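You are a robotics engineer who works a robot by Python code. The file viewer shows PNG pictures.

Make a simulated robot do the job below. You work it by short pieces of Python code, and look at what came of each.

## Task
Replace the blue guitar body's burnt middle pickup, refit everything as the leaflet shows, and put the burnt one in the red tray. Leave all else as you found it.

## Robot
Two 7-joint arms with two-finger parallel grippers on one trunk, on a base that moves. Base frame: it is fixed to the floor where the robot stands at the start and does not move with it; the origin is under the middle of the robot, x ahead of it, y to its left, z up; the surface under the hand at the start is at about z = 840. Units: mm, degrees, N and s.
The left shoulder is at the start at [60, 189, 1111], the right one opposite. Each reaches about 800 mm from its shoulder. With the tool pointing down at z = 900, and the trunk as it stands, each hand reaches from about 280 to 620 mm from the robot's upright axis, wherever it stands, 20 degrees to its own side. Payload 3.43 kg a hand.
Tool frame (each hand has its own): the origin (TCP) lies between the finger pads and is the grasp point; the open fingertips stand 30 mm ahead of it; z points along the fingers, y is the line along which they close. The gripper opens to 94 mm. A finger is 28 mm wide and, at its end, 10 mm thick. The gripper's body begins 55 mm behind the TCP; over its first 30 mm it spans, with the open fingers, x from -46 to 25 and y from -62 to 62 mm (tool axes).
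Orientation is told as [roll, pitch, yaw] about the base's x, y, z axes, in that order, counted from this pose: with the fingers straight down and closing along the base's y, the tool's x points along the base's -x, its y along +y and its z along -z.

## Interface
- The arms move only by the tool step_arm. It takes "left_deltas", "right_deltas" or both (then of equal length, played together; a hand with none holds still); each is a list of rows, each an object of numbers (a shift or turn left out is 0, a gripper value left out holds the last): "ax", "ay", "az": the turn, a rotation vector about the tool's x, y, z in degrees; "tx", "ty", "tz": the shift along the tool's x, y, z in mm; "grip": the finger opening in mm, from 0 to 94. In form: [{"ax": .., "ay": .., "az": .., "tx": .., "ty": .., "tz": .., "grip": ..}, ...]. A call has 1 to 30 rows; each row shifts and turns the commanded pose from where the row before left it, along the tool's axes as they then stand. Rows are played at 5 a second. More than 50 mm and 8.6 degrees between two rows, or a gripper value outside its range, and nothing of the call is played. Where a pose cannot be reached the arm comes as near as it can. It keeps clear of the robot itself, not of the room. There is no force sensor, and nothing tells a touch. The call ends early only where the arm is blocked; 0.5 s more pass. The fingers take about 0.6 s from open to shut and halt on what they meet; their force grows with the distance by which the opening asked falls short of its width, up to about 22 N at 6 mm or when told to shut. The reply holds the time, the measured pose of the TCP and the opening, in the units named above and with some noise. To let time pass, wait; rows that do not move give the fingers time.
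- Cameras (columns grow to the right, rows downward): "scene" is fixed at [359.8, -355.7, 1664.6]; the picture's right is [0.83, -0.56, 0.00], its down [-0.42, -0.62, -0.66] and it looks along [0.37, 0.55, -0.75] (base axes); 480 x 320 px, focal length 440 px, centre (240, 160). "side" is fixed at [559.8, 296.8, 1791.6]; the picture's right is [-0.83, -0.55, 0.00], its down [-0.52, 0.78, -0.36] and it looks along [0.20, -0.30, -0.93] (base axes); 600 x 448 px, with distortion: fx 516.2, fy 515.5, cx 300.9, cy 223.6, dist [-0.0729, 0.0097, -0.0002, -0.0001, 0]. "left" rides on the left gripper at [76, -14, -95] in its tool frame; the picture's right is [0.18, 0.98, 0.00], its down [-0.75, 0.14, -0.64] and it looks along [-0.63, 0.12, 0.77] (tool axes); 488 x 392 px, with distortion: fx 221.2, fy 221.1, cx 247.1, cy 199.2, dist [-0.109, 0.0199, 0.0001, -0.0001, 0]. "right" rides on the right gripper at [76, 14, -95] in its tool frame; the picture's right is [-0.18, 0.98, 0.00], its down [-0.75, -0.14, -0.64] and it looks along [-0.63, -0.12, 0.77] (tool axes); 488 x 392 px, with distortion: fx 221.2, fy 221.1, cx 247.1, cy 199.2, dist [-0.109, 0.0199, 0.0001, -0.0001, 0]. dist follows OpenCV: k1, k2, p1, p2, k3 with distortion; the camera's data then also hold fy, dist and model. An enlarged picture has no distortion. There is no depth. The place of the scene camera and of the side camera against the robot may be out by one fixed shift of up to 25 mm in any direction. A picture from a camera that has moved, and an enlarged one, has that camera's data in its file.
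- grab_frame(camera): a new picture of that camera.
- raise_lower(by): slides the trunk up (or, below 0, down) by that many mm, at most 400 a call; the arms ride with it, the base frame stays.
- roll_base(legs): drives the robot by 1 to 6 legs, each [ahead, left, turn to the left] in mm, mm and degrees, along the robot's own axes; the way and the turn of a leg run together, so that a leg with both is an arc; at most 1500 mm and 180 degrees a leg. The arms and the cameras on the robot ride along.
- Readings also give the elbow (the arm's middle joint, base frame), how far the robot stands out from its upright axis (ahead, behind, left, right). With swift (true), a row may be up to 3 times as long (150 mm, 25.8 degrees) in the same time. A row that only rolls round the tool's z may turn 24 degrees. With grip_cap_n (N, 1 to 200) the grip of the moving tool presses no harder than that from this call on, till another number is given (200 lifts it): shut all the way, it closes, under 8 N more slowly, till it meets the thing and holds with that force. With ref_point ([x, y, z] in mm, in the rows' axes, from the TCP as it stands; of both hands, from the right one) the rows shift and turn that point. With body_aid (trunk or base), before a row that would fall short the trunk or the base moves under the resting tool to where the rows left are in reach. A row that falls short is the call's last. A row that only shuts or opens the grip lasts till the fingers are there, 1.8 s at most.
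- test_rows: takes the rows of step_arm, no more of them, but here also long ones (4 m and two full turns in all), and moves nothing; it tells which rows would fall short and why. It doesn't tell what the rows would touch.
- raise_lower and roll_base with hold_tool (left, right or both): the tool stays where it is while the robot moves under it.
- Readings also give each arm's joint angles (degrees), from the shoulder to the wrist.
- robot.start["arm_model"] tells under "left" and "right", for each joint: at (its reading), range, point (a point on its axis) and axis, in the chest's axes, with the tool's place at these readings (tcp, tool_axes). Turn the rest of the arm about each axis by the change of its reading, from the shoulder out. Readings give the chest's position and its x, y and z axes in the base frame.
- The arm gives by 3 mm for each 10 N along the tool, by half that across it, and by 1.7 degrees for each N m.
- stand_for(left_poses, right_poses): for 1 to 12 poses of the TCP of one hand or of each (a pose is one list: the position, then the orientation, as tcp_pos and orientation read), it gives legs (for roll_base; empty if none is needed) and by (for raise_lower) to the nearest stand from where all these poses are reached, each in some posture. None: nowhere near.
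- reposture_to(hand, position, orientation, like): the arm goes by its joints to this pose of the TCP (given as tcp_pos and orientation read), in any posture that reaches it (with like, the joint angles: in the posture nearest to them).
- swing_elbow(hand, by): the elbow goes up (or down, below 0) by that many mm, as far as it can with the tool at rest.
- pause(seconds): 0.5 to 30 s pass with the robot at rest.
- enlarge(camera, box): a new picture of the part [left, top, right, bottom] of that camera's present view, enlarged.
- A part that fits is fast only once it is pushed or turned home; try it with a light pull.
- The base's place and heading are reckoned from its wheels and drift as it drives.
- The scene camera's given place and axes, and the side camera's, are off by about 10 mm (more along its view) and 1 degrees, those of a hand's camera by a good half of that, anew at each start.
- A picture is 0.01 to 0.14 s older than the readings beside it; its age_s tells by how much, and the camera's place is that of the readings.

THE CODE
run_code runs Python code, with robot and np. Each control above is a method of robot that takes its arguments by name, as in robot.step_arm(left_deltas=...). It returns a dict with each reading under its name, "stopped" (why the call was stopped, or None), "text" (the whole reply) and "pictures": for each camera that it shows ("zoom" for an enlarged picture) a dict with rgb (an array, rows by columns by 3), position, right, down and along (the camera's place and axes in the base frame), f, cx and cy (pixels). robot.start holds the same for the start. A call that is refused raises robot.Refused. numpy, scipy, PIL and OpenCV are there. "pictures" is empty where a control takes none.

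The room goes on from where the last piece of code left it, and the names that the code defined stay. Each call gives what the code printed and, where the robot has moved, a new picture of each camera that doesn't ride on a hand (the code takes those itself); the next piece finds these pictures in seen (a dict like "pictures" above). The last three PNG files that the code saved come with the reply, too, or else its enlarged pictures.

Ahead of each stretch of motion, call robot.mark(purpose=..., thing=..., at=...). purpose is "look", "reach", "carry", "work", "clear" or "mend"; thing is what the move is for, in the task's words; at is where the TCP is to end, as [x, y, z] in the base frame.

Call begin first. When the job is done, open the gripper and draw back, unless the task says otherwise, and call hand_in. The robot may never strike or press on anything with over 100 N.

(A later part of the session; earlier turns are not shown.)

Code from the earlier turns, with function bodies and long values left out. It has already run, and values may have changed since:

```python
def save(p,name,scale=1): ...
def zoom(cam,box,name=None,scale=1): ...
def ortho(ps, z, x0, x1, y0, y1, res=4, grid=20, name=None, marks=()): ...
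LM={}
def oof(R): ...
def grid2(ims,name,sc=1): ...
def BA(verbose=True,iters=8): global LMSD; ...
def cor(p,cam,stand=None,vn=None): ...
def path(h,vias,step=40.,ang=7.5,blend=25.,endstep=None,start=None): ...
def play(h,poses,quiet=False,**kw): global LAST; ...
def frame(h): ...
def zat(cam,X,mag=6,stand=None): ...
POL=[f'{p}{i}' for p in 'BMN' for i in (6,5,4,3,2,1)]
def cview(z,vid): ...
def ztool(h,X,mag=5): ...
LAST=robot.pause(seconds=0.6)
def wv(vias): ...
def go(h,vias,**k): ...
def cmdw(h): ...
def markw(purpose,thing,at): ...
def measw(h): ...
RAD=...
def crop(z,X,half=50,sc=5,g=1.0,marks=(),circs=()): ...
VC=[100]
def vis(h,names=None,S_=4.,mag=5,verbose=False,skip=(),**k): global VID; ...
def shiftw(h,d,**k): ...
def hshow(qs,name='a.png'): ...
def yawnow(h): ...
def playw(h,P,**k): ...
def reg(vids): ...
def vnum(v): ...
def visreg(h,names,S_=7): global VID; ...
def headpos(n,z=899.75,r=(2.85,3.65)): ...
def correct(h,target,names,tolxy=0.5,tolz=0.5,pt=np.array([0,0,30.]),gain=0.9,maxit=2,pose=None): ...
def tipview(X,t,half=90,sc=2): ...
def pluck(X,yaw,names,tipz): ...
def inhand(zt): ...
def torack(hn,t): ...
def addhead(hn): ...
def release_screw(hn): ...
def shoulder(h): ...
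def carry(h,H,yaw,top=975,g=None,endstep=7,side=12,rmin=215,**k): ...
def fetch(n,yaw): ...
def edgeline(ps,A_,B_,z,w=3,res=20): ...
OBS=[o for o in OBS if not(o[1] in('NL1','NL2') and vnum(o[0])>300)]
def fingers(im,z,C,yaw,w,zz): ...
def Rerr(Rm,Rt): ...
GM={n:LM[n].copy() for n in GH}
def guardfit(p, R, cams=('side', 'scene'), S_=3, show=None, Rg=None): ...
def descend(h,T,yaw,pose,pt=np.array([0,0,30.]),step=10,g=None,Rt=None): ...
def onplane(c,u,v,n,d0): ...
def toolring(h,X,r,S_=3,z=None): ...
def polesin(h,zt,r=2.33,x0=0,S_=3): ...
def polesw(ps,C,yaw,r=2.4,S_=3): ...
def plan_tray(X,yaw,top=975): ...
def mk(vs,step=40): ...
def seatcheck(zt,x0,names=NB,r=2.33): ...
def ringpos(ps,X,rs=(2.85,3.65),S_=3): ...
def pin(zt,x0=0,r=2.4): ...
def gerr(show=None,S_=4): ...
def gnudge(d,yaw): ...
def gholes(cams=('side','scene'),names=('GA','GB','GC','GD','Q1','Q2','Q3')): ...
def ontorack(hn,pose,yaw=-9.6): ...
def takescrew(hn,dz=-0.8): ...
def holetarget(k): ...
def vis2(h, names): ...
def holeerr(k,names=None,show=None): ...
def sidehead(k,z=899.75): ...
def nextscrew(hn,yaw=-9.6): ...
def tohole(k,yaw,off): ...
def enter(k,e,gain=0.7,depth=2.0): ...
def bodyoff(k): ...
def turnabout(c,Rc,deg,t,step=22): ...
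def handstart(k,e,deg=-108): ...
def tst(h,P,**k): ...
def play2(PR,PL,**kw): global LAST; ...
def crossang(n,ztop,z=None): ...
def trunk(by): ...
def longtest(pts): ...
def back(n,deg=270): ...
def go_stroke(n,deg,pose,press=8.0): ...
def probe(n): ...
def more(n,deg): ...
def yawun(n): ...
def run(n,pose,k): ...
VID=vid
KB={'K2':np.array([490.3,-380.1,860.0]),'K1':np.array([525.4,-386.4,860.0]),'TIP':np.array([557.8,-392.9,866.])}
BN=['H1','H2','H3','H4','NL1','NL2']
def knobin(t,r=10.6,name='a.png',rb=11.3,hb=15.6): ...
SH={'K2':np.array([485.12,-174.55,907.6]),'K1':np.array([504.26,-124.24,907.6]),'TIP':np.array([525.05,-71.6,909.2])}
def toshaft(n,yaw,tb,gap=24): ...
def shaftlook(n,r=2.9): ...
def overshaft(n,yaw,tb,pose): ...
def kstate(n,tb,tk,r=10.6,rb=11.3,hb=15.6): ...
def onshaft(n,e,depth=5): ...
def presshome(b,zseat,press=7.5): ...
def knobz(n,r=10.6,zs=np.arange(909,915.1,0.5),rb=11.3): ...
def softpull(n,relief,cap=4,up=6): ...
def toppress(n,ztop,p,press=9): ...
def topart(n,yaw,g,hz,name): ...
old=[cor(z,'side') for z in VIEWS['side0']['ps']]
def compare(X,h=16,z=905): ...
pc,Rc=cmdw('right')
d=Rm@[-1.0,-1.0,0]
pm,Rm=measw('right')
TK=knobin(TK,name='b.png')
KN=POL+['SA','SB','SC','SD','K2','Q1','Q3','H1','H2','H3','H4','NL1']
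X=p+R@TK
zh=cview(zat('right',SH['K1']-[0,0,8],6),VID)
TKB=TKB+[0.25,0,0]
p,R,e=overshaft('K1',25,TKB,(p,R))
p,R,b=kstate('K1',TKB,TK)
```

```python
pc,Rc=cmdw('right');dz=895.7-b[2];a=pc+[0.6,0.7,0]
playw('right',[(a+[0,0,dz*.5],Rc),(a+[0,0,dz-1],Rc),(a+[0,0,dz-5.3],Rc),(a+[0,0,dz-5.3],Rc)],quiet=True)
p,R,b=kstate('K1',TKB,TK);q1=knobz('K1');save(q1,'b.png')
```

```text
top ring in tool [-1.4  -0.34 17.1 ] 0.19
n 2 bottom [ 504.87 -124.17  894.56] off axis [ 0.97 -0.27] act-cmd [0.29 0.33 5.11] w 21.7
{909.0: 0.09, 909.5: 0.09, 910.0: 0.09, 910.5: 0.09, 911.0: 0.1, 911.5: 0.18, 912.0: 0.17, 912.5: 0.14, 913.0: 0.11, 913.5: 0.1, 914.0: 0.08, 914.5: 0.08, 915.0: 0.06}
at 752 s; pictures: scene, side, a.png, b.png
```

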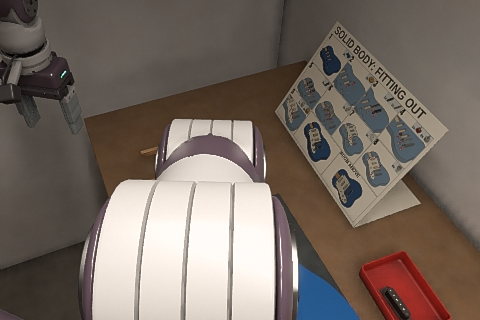

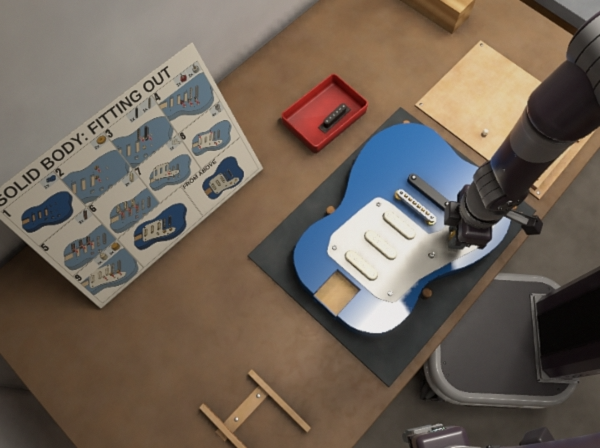

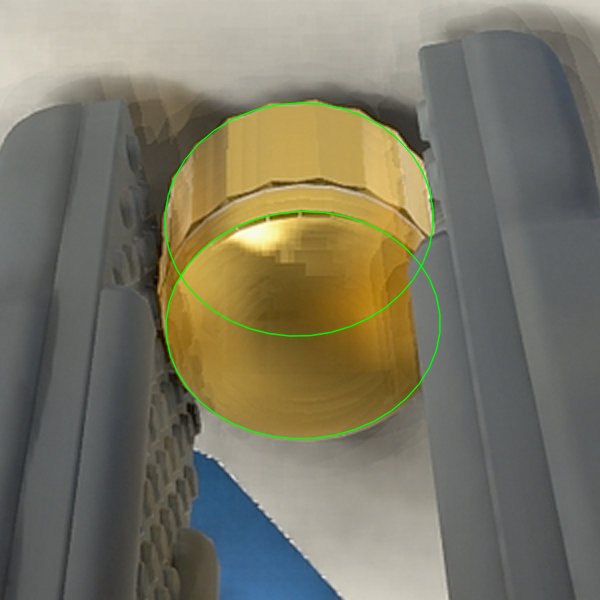

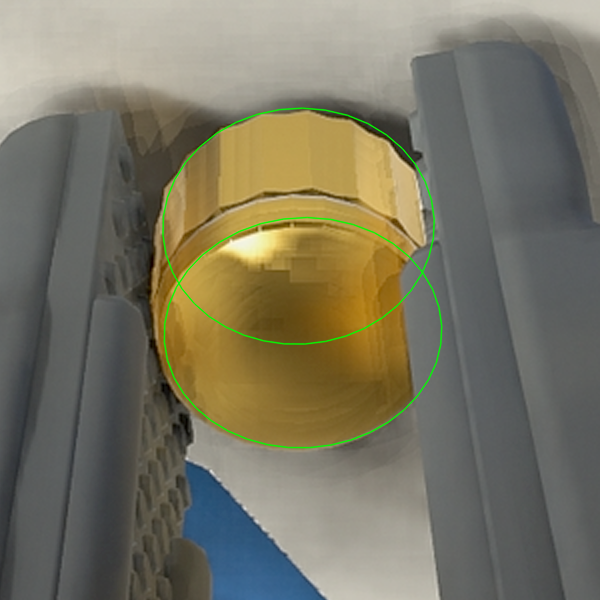

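```python
p1=p.copy();p,R=softpull('K1',3.8);print('hand rose',p[2]-p1[2]);q2=knobz('K1',zs=np.arange(909,919.1,0.5));hshow([q1,q2])
```

```text
[ 502.62 -125.2   932.57] act-cmd [-0.83 -0.49  0.62] w 22.2
hand rose 5.305116712854897
{909.0: 0.1, 909.5: 0.09, 910.0: 0.08, 910.5: 0.08, 911.0: 0.09, 911.5: 0.11, 912.0: 0.13, 912.5: 0.14, 913.0: 0.13, 913.5: 0.11, 914.0: 0.07, 914.5: 0.07, 915.0: 0.07, 915.5: 0.07, 916.0: 0.06, 916.5: 0.06, 917.0: 0.06, 917.5: 0.06, 918.0: 0.06, 918.5: 0.06, 919.0: 0.06}
at 754 s; pictures: scene, side, a.png
```

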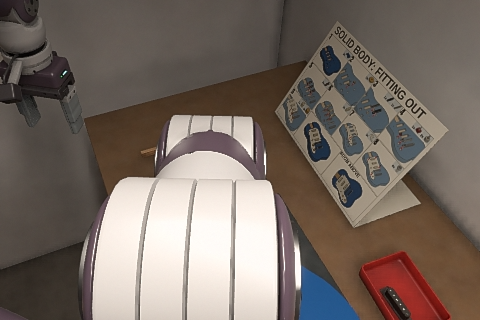

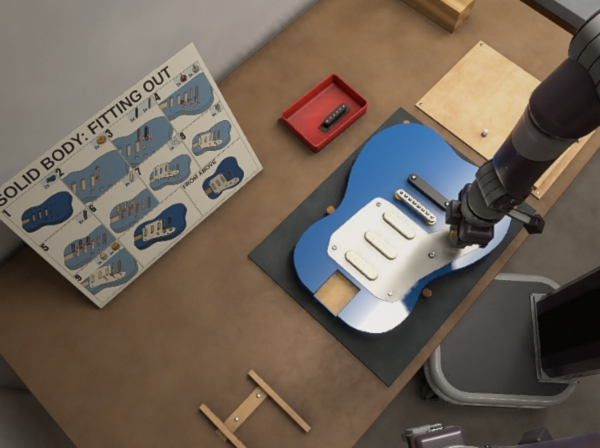

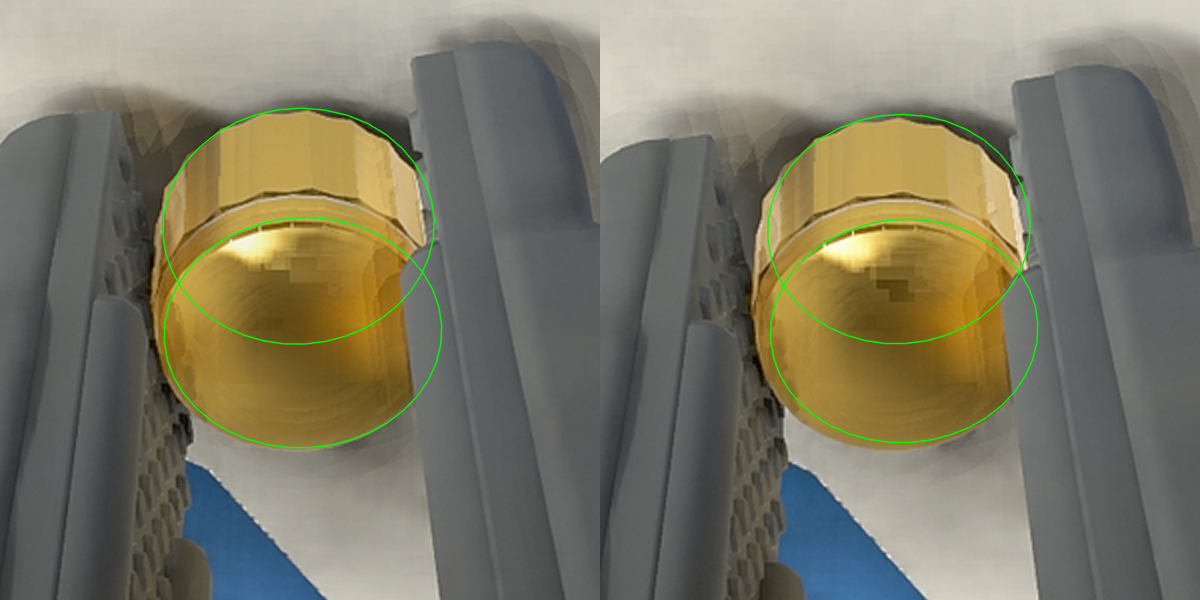

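```python
pc,Rc=cmdw('right')
playw('right',[(pc,Rc,28),(pc+[0.5,0.4,8],Rc,28),(pc+[1,0.8,15.5],Rc,28)],quiet=True,grip_cap_n=200)
p,R=vis2('right',KN);print(p)
SH['K1'][:2]=[504.2,-124.3]
p,R=toppress('K1',912.8,p,press=7.5)
BN2=BN+['K2']
def topart(n,yaw,g,hz,name):
    X=KB[n];H=np.r_[X[:2],hz]+[-1,-1,-1];markw('reach',name,np.r_[X[:2],878.5]);pc=cmdw('right')[0];y0=yawnow('right')
    v1=pc+(H-pc)*0.08;v1[2]=962;v2=pc+(H-pc)*0.72;v2[2]=950;v3=pc+(H-pc)*0.97;v3[2]=hz+20
    P=path('right',wv([(pc+[0,0,16],y0),(v1,y0,10),(v2,y0+(yaw-y0)*.7,g),(v3,yaw,g),(H,yaw,g)]),blend=25,endstep=7)
    if not tst('right',P): raise RuntimeError('reach')
    play('right',P)
topart('TIP',-10,24,908,'switch tip')
save(np.vstack([compare(np.r_[SH[n][:2],905],20) for n in('K1','K2')]),'b.png')
pm,Rm=measw('right');t=Rm.T@(np.r_[KB['TIP'][:2],845.1]-pm);print(pm,t)
z=ztool('right',t-[0,0,10],6);save(crop(z,t-[0,0,10],half=120,sc=3,g=1.2,circs=[(t,6),(t-[0,0,10],6),(t-[0,0,20],4)]),'a.png');save(frame('right'),'c.png',1.2)
```

```text
[ 503.65 -123.77  949.07]
pressed: tcp [ 504.97 -122.94  944.23] top 913.03 act-cmd [0.13 1.34 9.35]
10 every row is in reach
t 760.0 right pos [ 552.5 -398.6  909.1] err [2.57 3.26 2.1 ] ori [0.1, -0.1, -11.6] cmd [  0.     0.   -11.34] w 24.3 q [35.5, 44.0, 80.5, 62.3, -0.7, -6.9, 5.2]
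[ 558.62 -390.8   909.71] [ 0.45 -2.2  64.61]
at 760 s; pictures: scene, side, b.png, a.png, c.png
```

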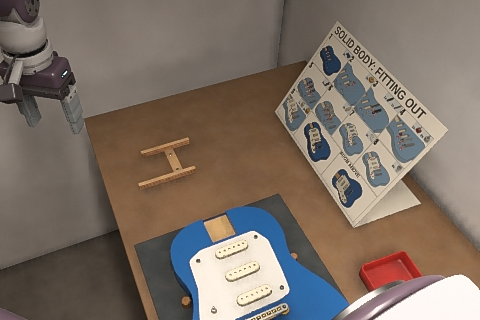

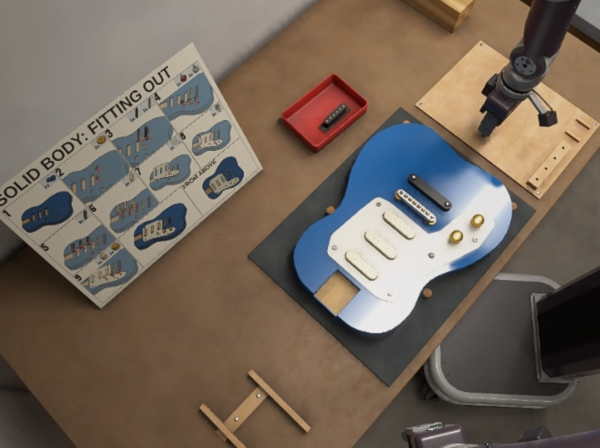

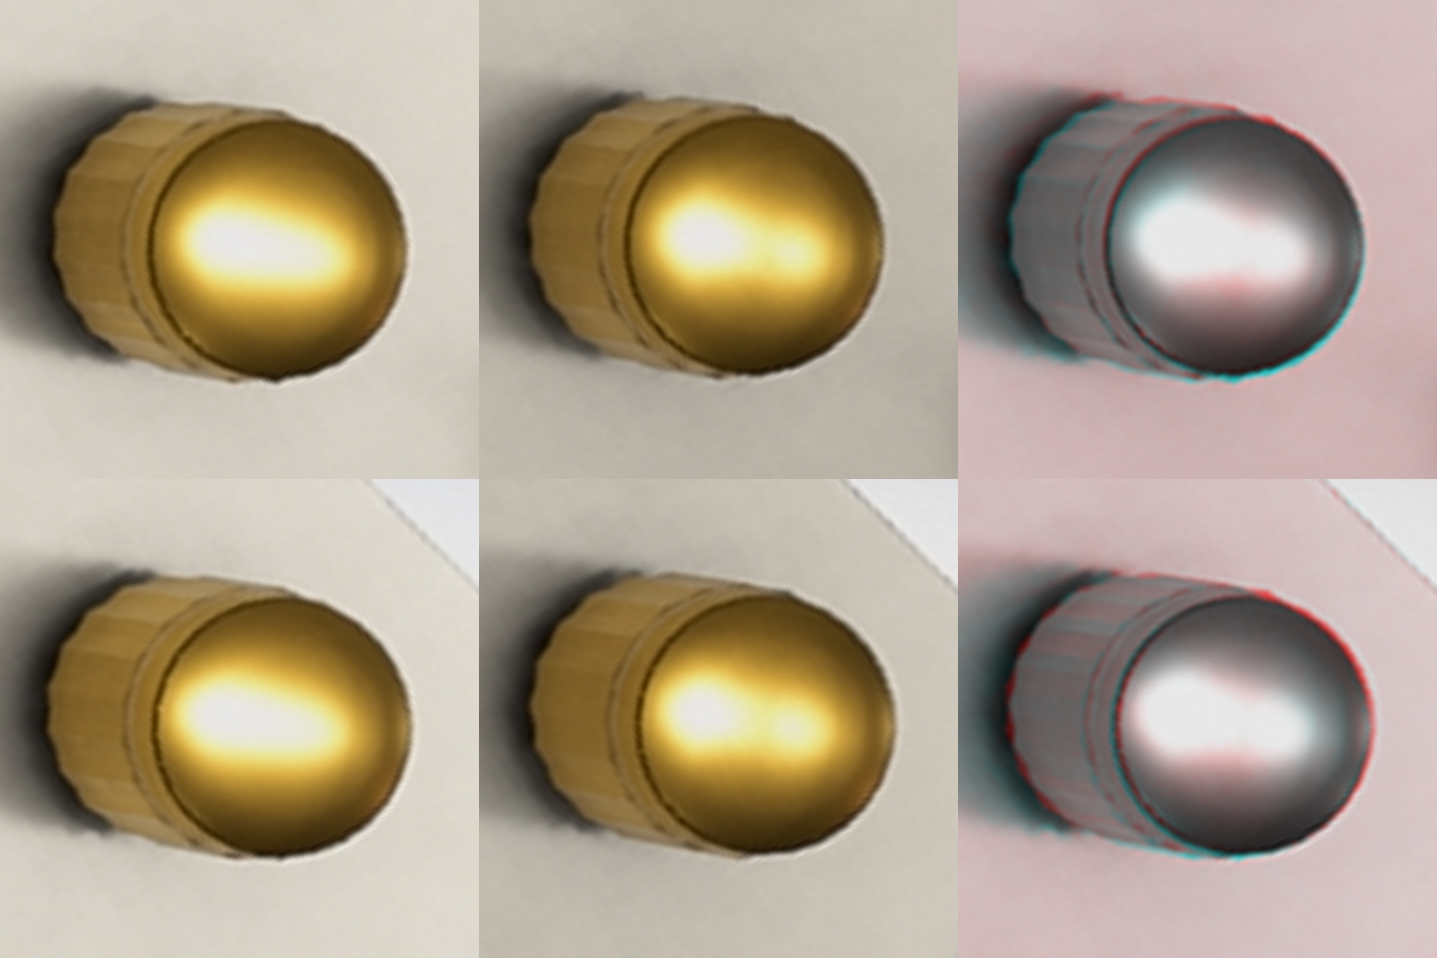

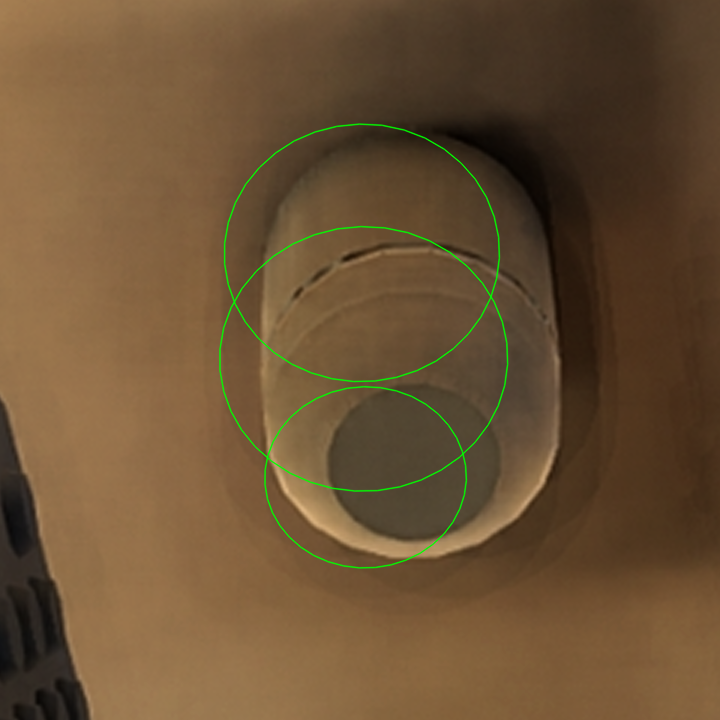

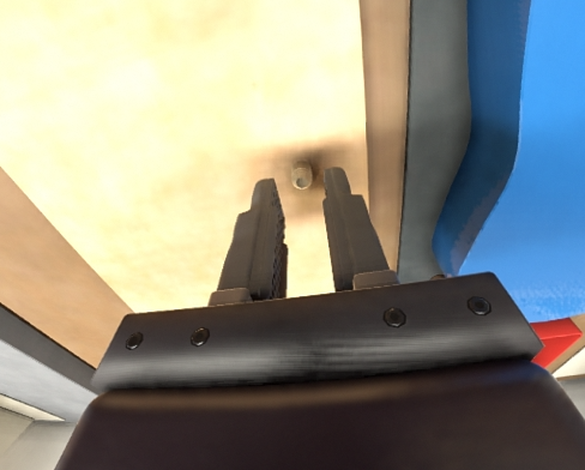

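```python
Xw=pm+Rm@[0.2,-0.35,64.61];descend('right',Xw,-10,(pm,Rm),pt=np.array([0,0,33.2]),g=21)
pm,Rm=measw('right');print(pm)
def tipin(zb,x0=0,name='a.png'):
    t=np.array([x0,0,zb-18.3]);z=ztool('right',t+[0,0,8],5);X,s=toolring('right',t,3.4,3,z);print('top disc in tool',X,'%.2f'%s)
    save(crop(z,X+[0,0,8],half=120,sc=3,g=.9,circs=[(X,3.4),(X+[0,0,18.3],6)]),name);return X
X=tipin(pm[2]-845.1,name='b.png')
```

```text
[ 558.74 -393.53  876.79]
top disc in tool [-0.23  1.4  13.39] 0.20
at 761 s; pictures: scene, side, b.png
```

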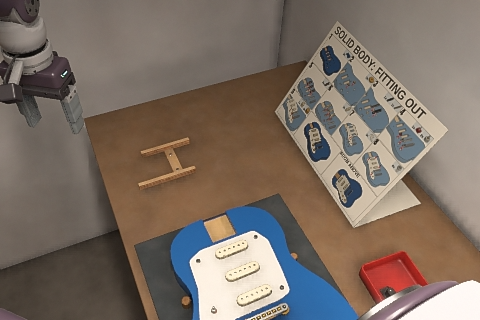

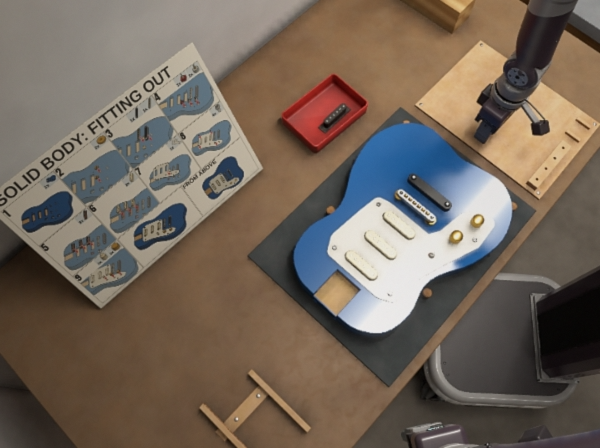

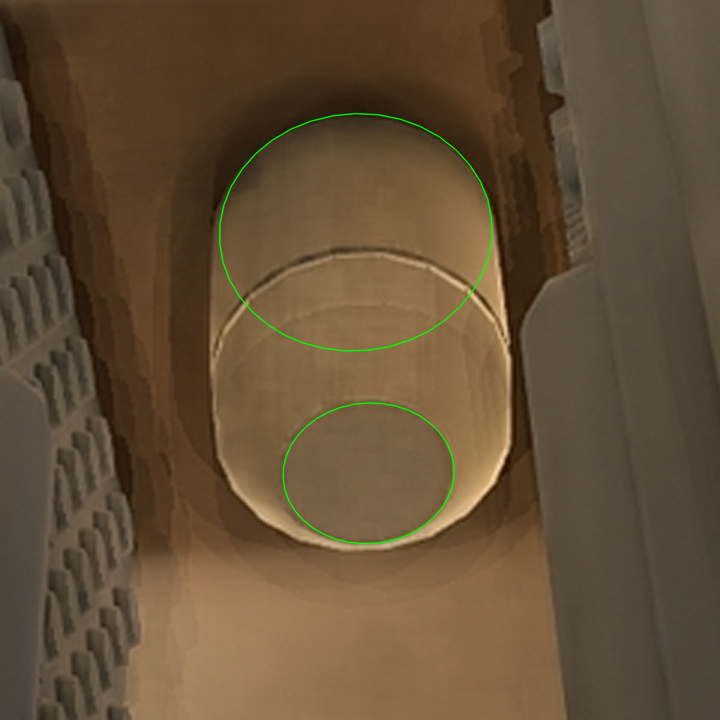

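```python
pc,Rc=cmdw('right');d=Rm@[0,1.2,0]+[0,0,0.6]
playw('right',[(pc+d,Rc,0)],quiet=True);pm,Rm=measw('right');print(pm,LAST['right_gripper_width'])
TT=tipin(pm[2]-845.1,name='b.png');TTB=TT+[0,0,18.3]
RAD['K1']=10.6;LM['K1']=np.array([504.6,-124.3,911.5]);LMSD.setdefault('K1',np.zeros(3))
KN=POL+['SA','SB','SC','SD','K1','K2','Q3']
toshaft('TIP',-10,TTB,gap=15)
p,R=vis('right',KN,verbose=True,loc=1.3);print(p+R@TTB,SH['TIP'],LAST['right_joint angles'])
TT=tipin(TTB[2],name='b.png');TTB=TT+[0,0,18.3]
X=p+R@TTB;zh=cview(zat('right',SH['TIP'],6),VID)
hshow([crop(cor(zat('side',X,6),'side'),X-[0,0,6],half=64,sc=5,g=.7,circs=[(X,6),(SH['TIP'],1.6)]),crop(zh,SH['TIP']-[0,0,4],half=80,sc=4,g=.8,circs=[(SH['TIP'],1.6),(SH['TIP']-[0,0,7],1.6),(LM['Q3'],5.8)])])
```

```text
[ 558.59 -392.16  876.16] 11.6
top disc in tool [ 0.4  -0.17 12.76] 0.16
12 every row is in reach
t 765.3 right pos [527.6 -78.7 954.8] err [0.46 0.14 0.54] ori [0.0, 0.0, -11.4] cmd [  0.     0.   -11.34] w 11.6 q [-27.2, 52.3, 49.6, 68.1, 0.0, 9.9, 67.2]
M6(-0.48,0.45|0.30) M5(-0.51,0.50|0.30) M4(-0.64,0.54|0.31) M3(-0.68,0.59|0.30) M2(-0.78,0.64|0.30) M1(-0.81,0.67|0.30) N6(-0.43,-0.00|0.31) N5(-0.52,0.03|0.32) N4(-0.57,0.07|0.31) N3(-0.67,0.11|0.31) N2(-0.70,0.16|0.33) N1(-0.78,0.21|0.33) K1(0.13,1.02|0.34) K2(0.29,1.28|0.30) Q3(0.29,0.64|0.22) 
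r499 15 rms 0.55 vn [-0.71  0.23 -0.89 -0.05  0.    0.02] tool [526.5  -71.32 955.39] [ -0.11  -0.03 -10.14]
[526.09 -71.48 924.33] [525.05 -71.6  909.2 ] [-27.2, 52.3, 49.6, 68.1, 0.0, 9.9, 67.2]
top disc in tool [ 0.4  -0.1  12.76] 0.19
at 765 s; pictures: scene, side, b.png, a.png
```

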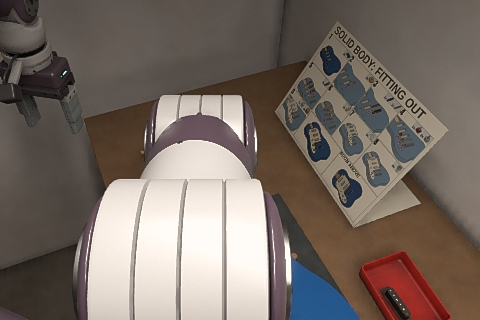

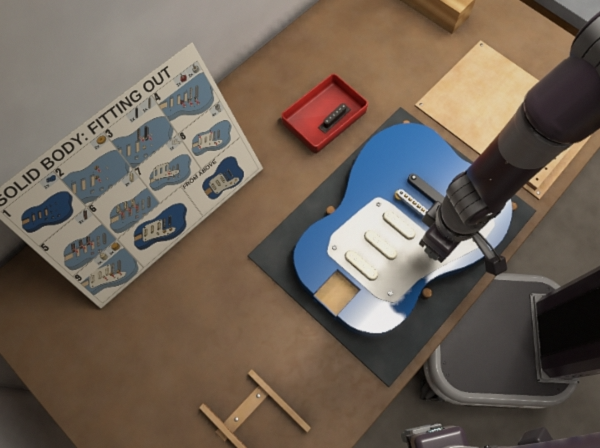

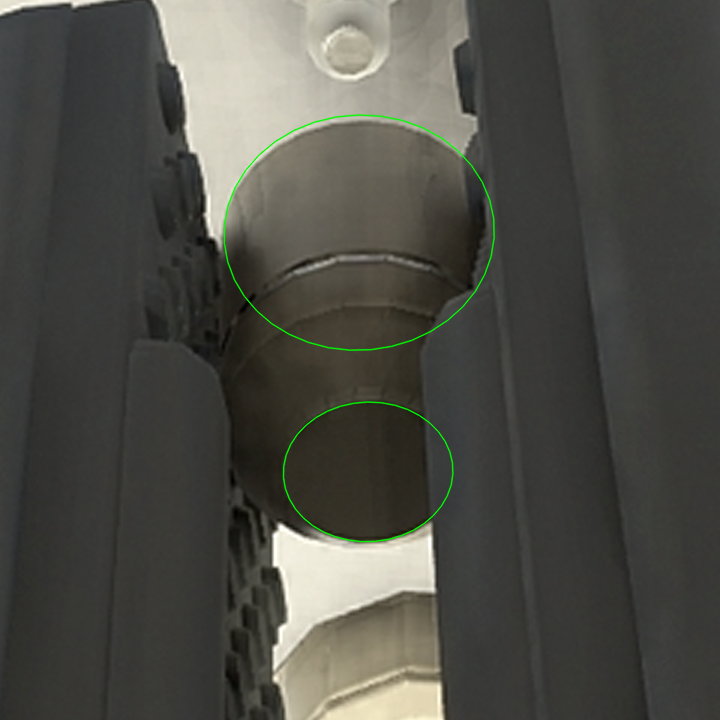

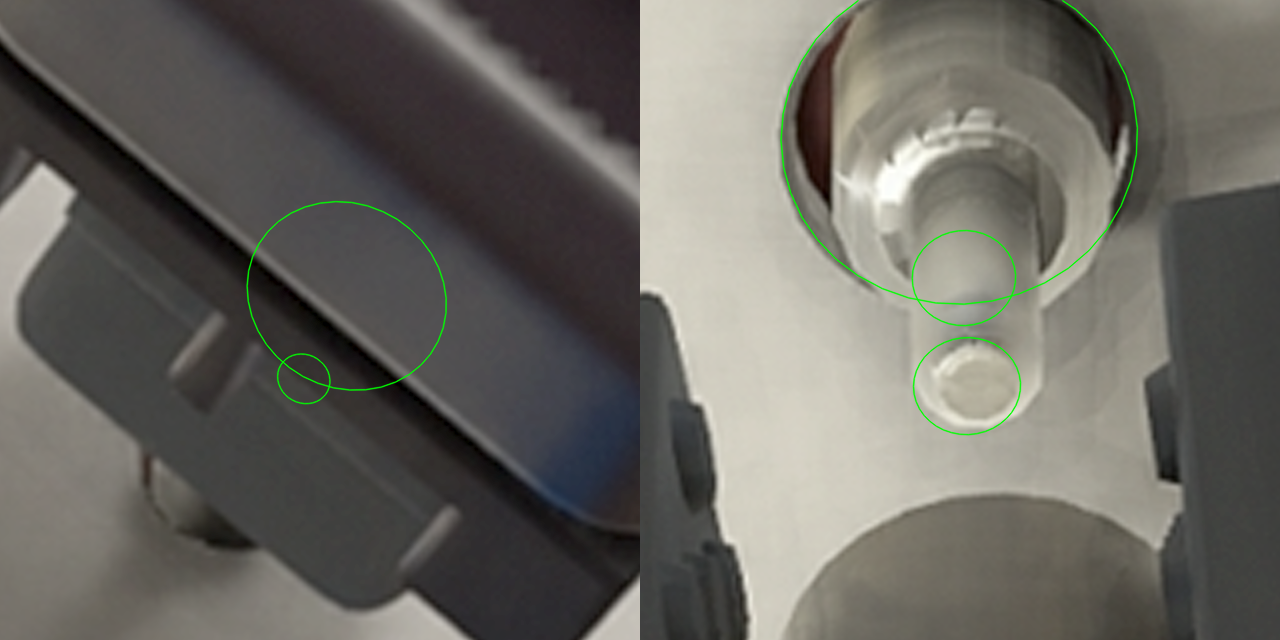

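```python
SH['TIP'][:2]=[525.1,-71.3];TTB=np.array([0.2,-0.1,31.06])
def overshaft(n,yaw,tb,pose,tol=0.9):
    tg=SH[n]+[0,0,2.2];descend('right',tg,yaw,pose,pt=tb)
    for it in range(3):
        p,R=vis2('right',KN);e=tg-(p+R@tb);print('n',len([o for o in OBS if o[0]==VID]),'err',e,oof(R),'act-cmd',p-cmdw('right')[0])
        if np.hypot(*e[:2])<tol or it==2: return p,R,e
        shiftw('right',[e[0]*.7,e[1]*.7,0],step=4,endstep=4,quiet=True)
p,R,e=overshaft('TIP',-10,TTB,(p,R))
markw('work','switch tip',np.r_[SH['TIP'][:2],930.4])
onshaft('TIP',e,depth=3.5)
p,R=vis2('right',KN);b=p+R@TTB;print('bottom',b,(b-SH['TIP'])[:2],'act-cmd',p-cmdw('right')[0]);tipin(TTB[2])
```

```text
n 13 err [-0.8   0.28  0.23] [ -0.13   0.11 -10.23] act-cmd [ 0.91 -0.05  0.9 ]
r501 21 rms 258.81 vn [  43.13 -159.6   184.05 -103.79  -22.63   -7.53] tool [528.14 -41.18 884.18] [-135.78  -67.36   94.29]
dropped ['B6', 'B5', 'B4', 'B3', 'B2', 'B1', 'M2', 'M1', 'N2', 'N1', 'M6', 'M5', 'M4', 'M3', 'N6', 'N5', 'N4', 'N3', 'SD', 'K1', 'K2']

Traceback (most recent call last):
  File "code51", line 23, in vis
    print('dropped',[o[1] for o in bad]);p,R=pnp(vid)
                                             ~~~^^^^^
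  File "code32", line 8, in pnp
    s=gn(f,np.zeros(6));VN[vid]=s.x;p,R=vtool(vid)
  File "code14", line 6, in gn
    r=f(x);J=np.empty((len(r),len(x)))
  File "code32", line 6, in f
    pos,R=truepose(V,vn=x);c=(P-pos)@R.T
                              ~^~~~
ValueError: operands could not be broadcast together with shapes (0,) (3,)
at 767 s; pictures: scene, side, 4528_zoom.png, 4529_zoom.png, 4530_zoom.png
```

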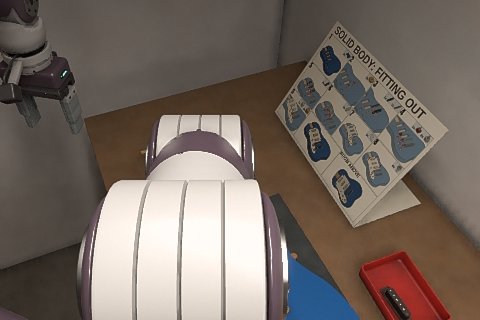

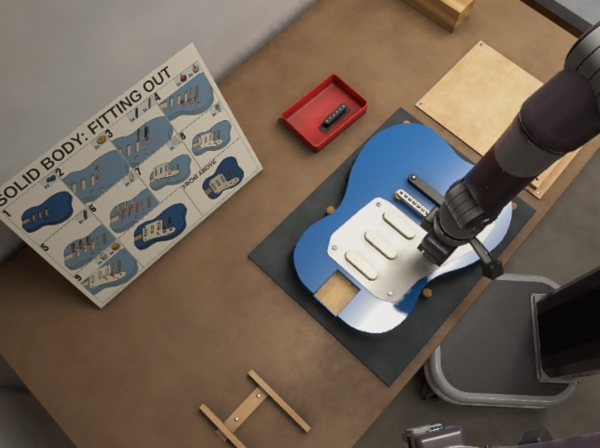

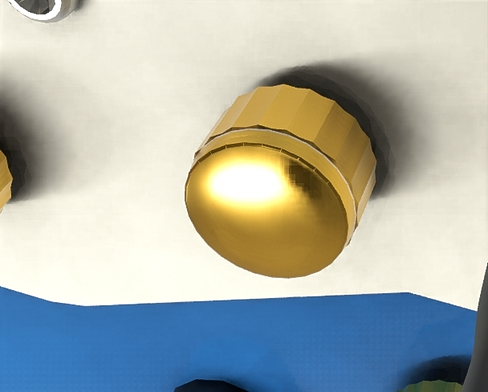

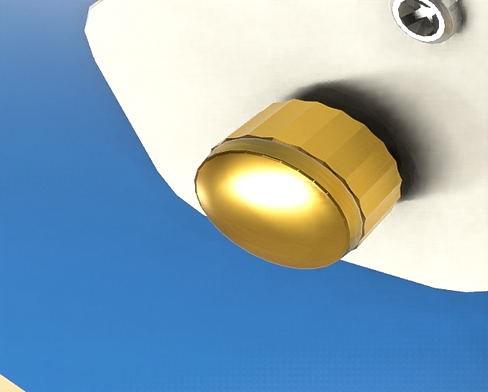

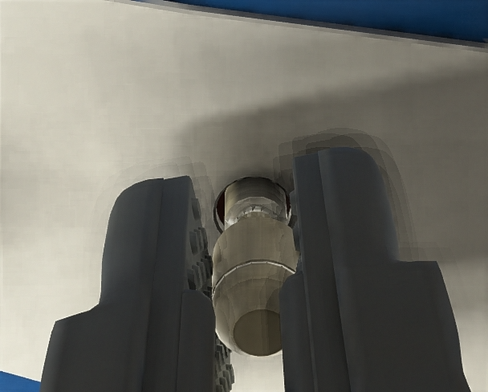

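```python
VC[0]=1000
p,R=vis2('right',KN);b=p+R@TTB;print(len([o for o in OBS if o[0]==VID]),'bottom',b,(b-SH['TIP'])[:2],'act-cmd',p-cmdw('right')[0]);tipin(TTB[2])
```

```text
11 bottom [524.58 -70.94 905.64] [-0.52  0.36] act-cmd [0.03 0.37 0.84]
top disc in tool [ 0.4  -0.13 12.76] 0.23
at 767 s; pictures: a.png
```

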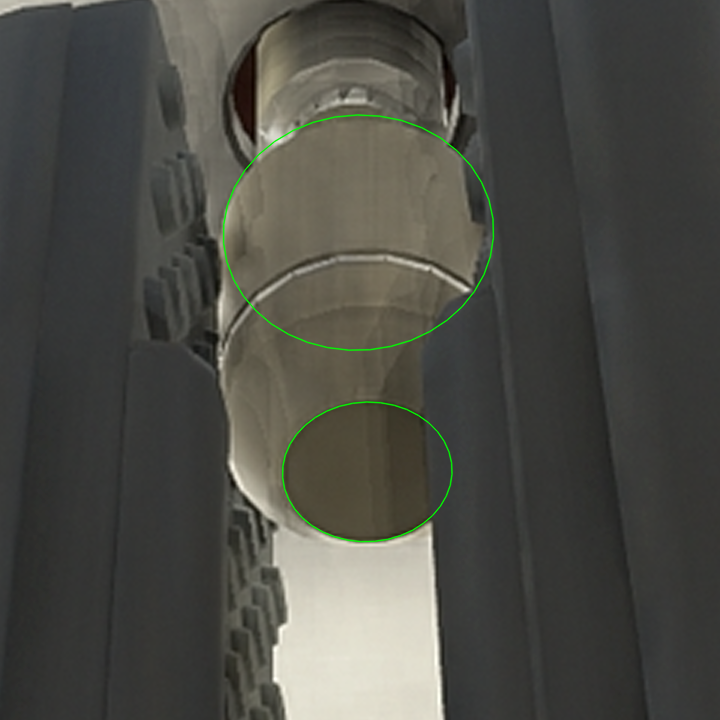

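```python
pc,Rc=cmdw('right');dz=898.8-b[2];a=pc+[0.4,-0.3,0]
playw('right',[(a+[0,0,dz*.5],Rc),(a+[0,0,dz-1],Rc),(a+[0,0,dz-5.0],Rc),(a+[0,0,dz-5.0],Rc)],quiet=True)
p,R=vis2('right',KN);b=p+R@TTB;print(len([o for o in OBS if o[0]==VID]),'bottom',b,(b-SH['TIP'])[:2],'act-cmd',p-cmdw('right')[0]);X1=tipin(TTB[2]);p1=p.copy()
```

```text
9 bottom [525.07 -71.3  898.17] [-0.03  0.  ] act-cmd [0.08 0.24 5.21]
top disc in tool [ 0.37 -0.21 12.76] 0.17
at 768 s; pictures: scene, side, a.png
```

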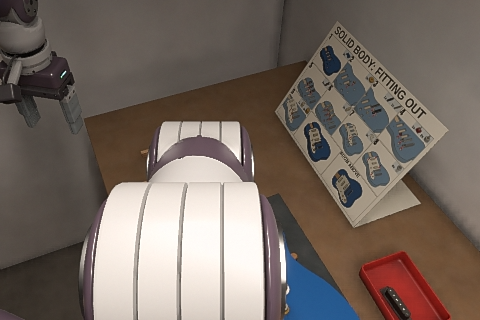

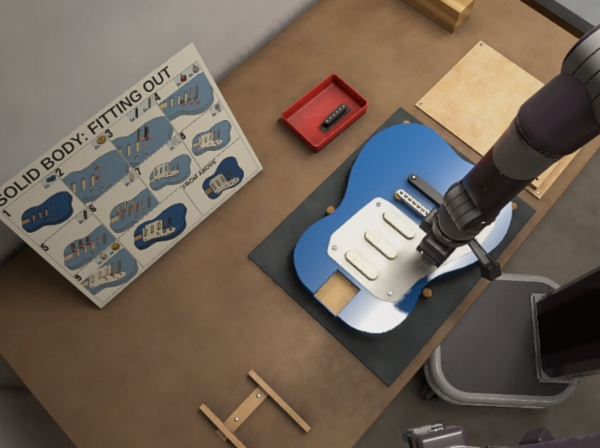

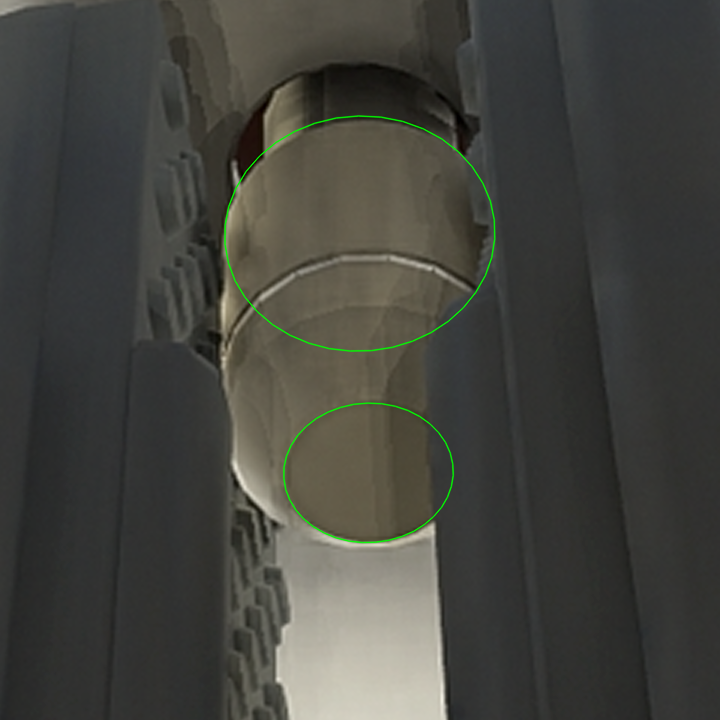

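```python
p,R=softpull('TIP',3.9,cap=3,up=5.5);print('hand rose',p[2]-p1[2])
X=np.r_[SH['TIP'][:2],916.5];zh=cview(zat('right',X-[0,0,8],5),VID);save(crop(zh,X-[0,0,8],half=120,sc=3,g=.9,circs=[(X,3.4),(X-[0,0,18.3],6)]),'a.png')
```

```text
[524.25 -71.05 934.44] act-cmd [-0.95  0.5   1.02] w 12.3
hand rose 5.210866959392547
at 770 s; pictures: scene, side, a.png
```

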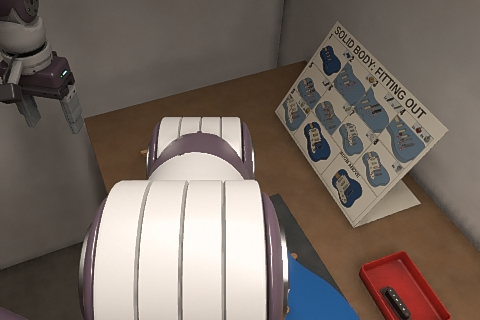

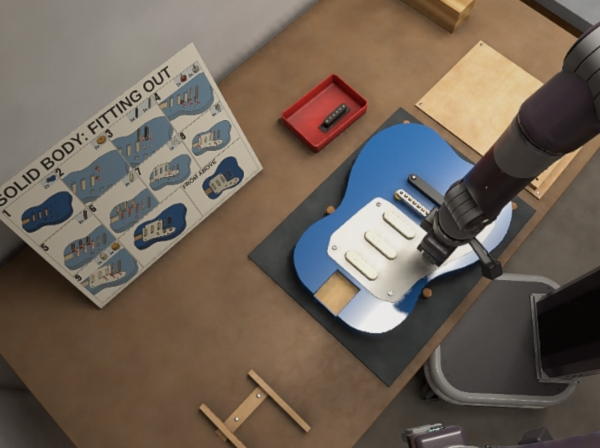

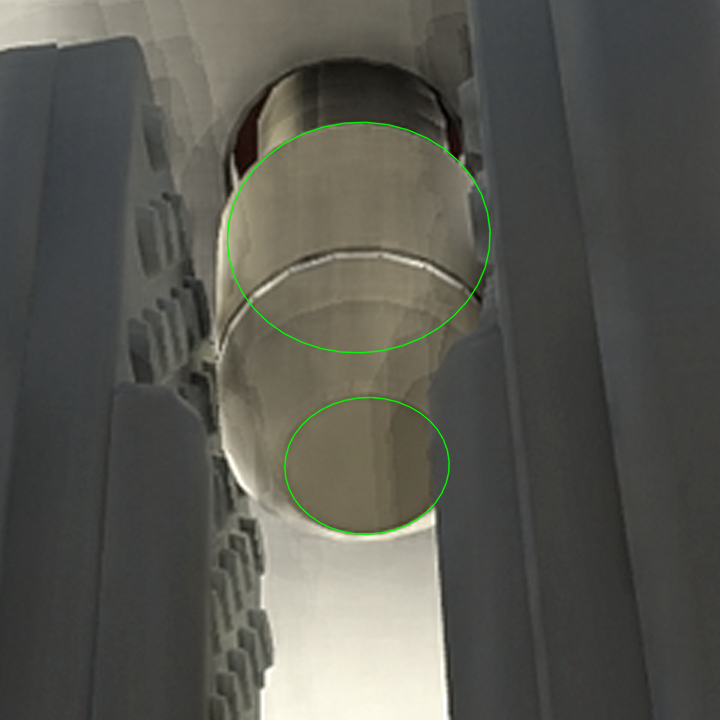

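```python
pc,Rc=cmdw('right');END=np.array([620.,-400,1080]);markw('clear','switch tip',END)
playw('right',[(pc,Rc,26)],quiet=True,grip_cap_n=200)
go('right',[(pc+[0,0,30],Rc,28),(pc+[15,-20,62],Rc,40)],endstep=16,blend=15)
p,R=vis2('right',POL+['SA','SB','SC','SD']);print(len([o for o in OBS if o[0]==VID]),p)
HK={n:cview(zat('right',LM[n],6),VID) for n in('K1','K2')}
pc=cmdw('right')[0]
P=path('right',wv([([600,-200,1045],-10,60),(END,-10,70)]),blend=50,endstep=14)
if tst('right',P): play('right',P)
for n in HK:
    X=np.r_[LM[n][:2],911.5];zs_=cor(zat('side',X,6),'side');rays=[]
    for z in(HK[n],zs_):
        d,s=ringpos([z],X,(10.6,),2.5);Y=X+np.r_[d,0];v=Y-z['position'];rays.append((z['position'],v/np.linalg.norm(v)));print(n,d,'%.2f'%s)
    A=sum(np.eye(3)-np.outer(v,v) for o,v in rays);bb=sum((np.eye(3)-np.outer(v,v))@o for o,v in rays);print(n,'top ring',np.linalg.solve(A,bb))
save(np.vstack([compare(np.r_[SH[n][:2],905],18) for n in('TIP','K1','K2')]),'b.png')
new=[cor(zat('side',X,5),'side') for X in([650,-60,895],[620,20,895],[520,-120,895],[560,-10,895],[620,-130,895],[480,-190,895])]
a=ortho(old,897,440,720,-230,70,2.6,grid=0);b_=ortho(new,897,440,720,-230,70,2.6,grid=0);save(np.hstack([a,b_]),'a.png')
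```

```text
t 771.9 right pos [541.7 -97.4 997.7] err [1.31 1.8  2.28] ori [0.0, 0.1, -11.5] cmd [  0.09   0.02 -11.23] w 40.2 q [-23.5, 40.8, 54.8, 72.9, -0.2, 11.4, 63.8]
18 [540.55 -90.8  997.95]
10 every row is in reach
t 774.8 right pos [ 615.8 -407.9 1081.2] err [2.83 1.53 1.2 ] ori [0.1, -0.3, -11.4] cmd [  0.     0.   -11.34] w 70.3 q [35.7, 18.1, 57.0, 96.3, 0.7, 8.3, 3.5]
K1 [-0.01 -0.05] 0.27
K1 [-0.37  0.2 ] 0.39
K1 top ring [ 504.36 -123.98  912.14]
K2 [-0.17 -0.76] 0.27
K2 [-0.2  -0.12] 0.39
K2 top ring [ 485.25 -174.96  912.51]
at 775 s; pictures: scene, side, b.png, a.png
```

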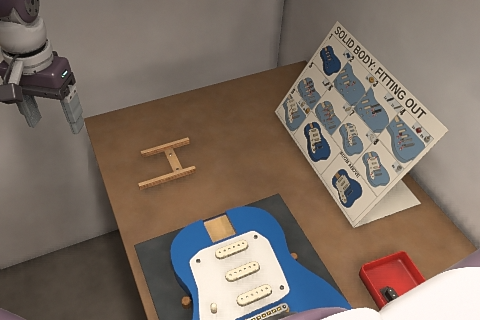

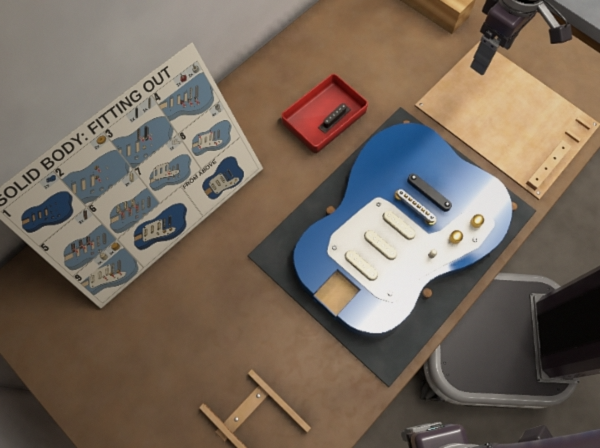

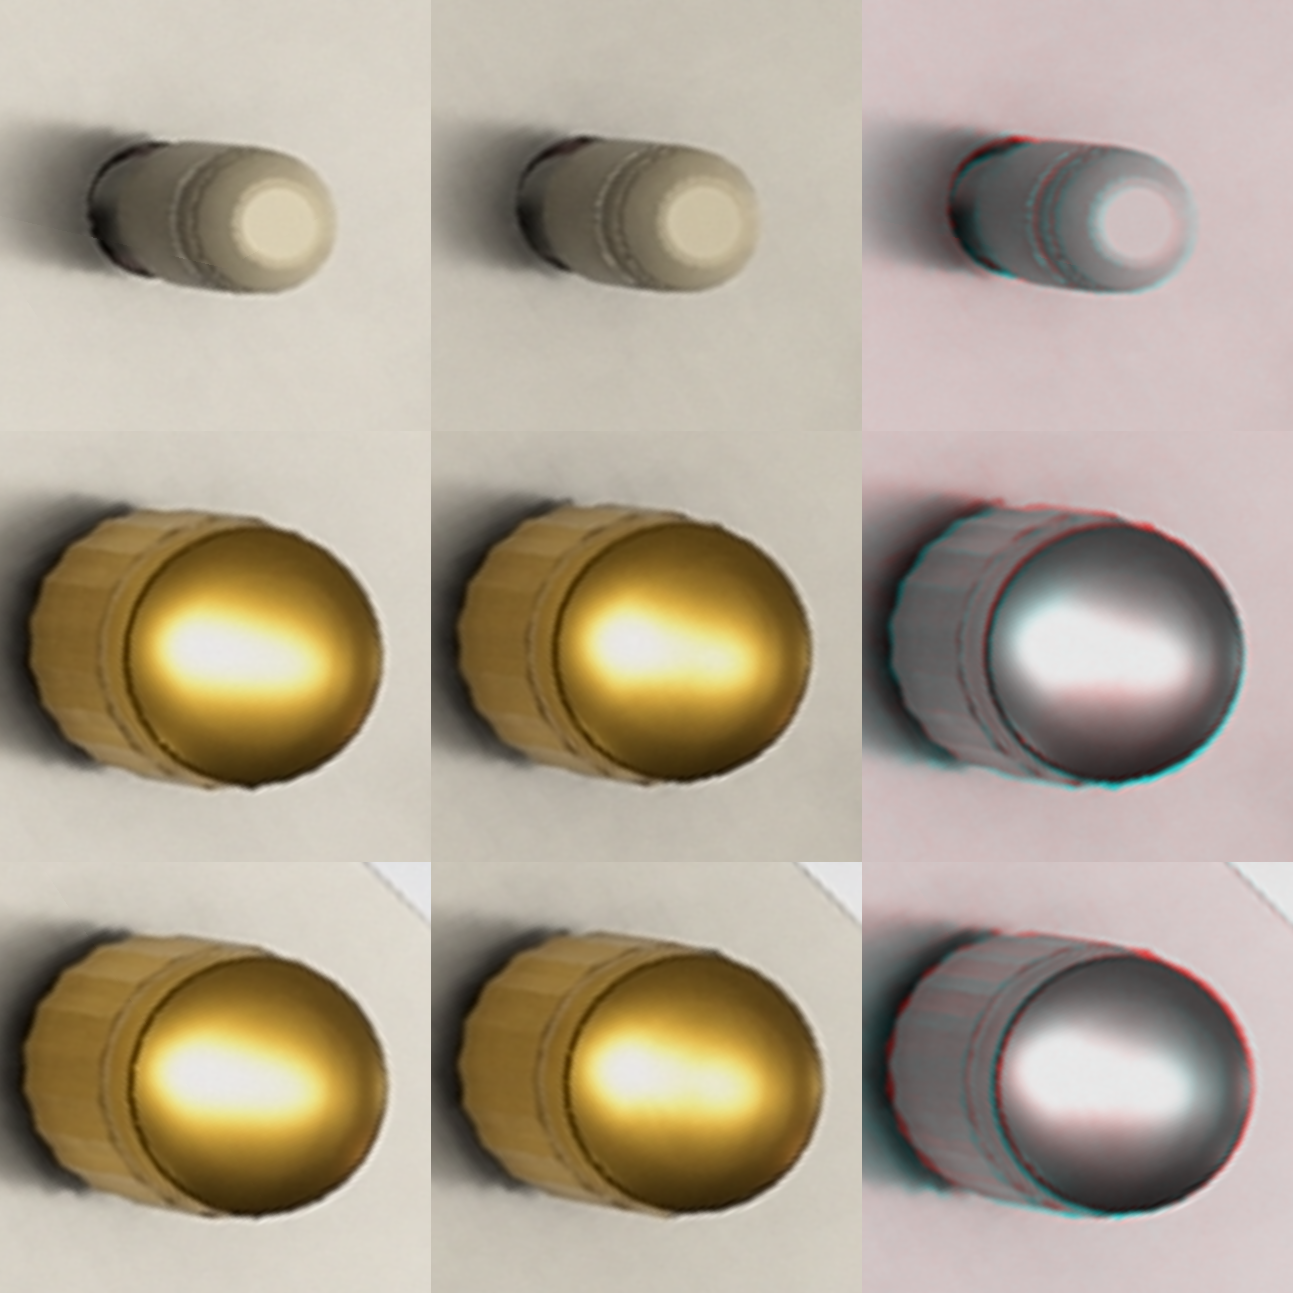

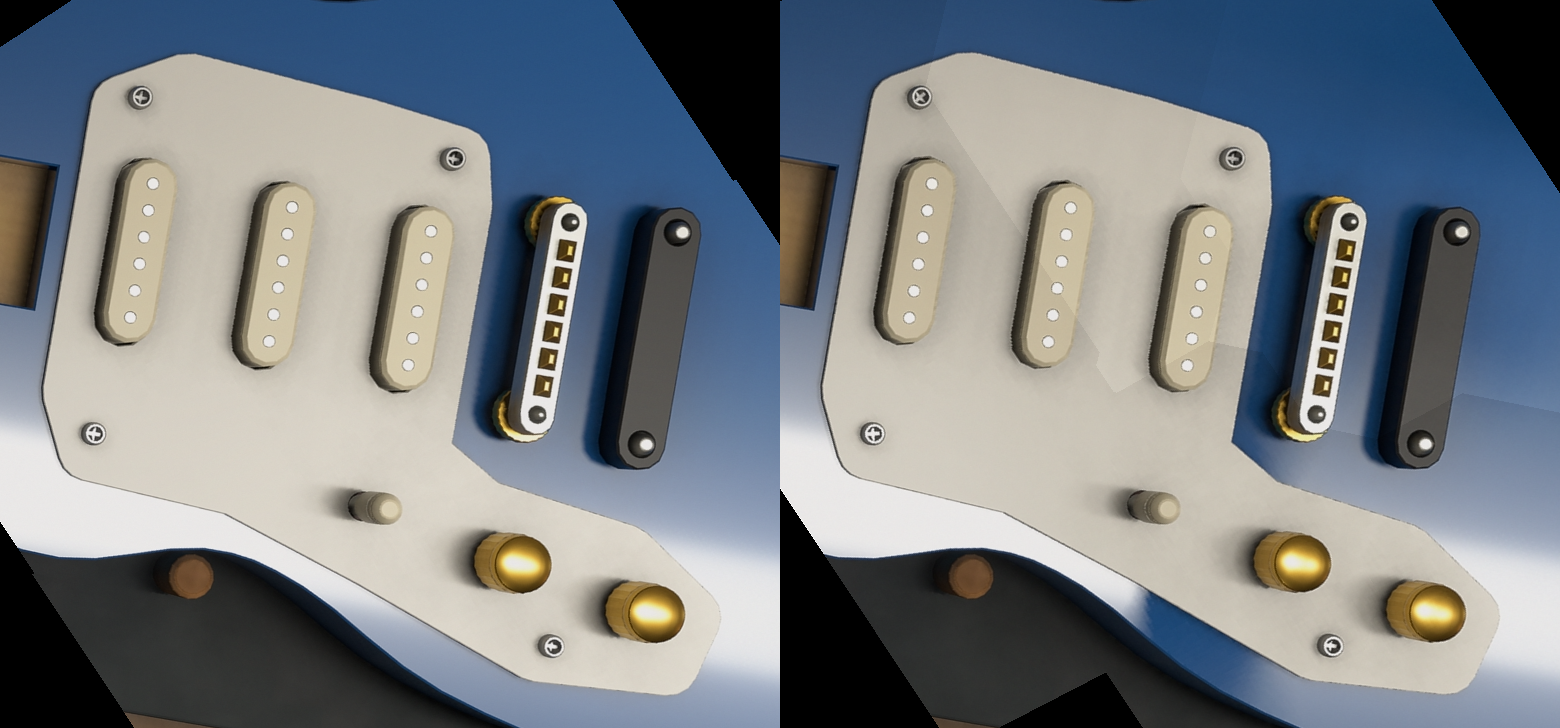

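```python
fr=frame('right');save(fr,'c.png',2)
grid2([zat('side',[860,-245,860],5),zoom('side',[120,185,210,252]),zoom('side',[185,140,275,207]),zat('side',[500,-430,850],3)],'a.png',1.1)
print(LAST['right_gripper_width'],LAST['left_gripper_width'])
```

```text
70.3 69.6
at 775 s; pictures: c.png, a.png
```

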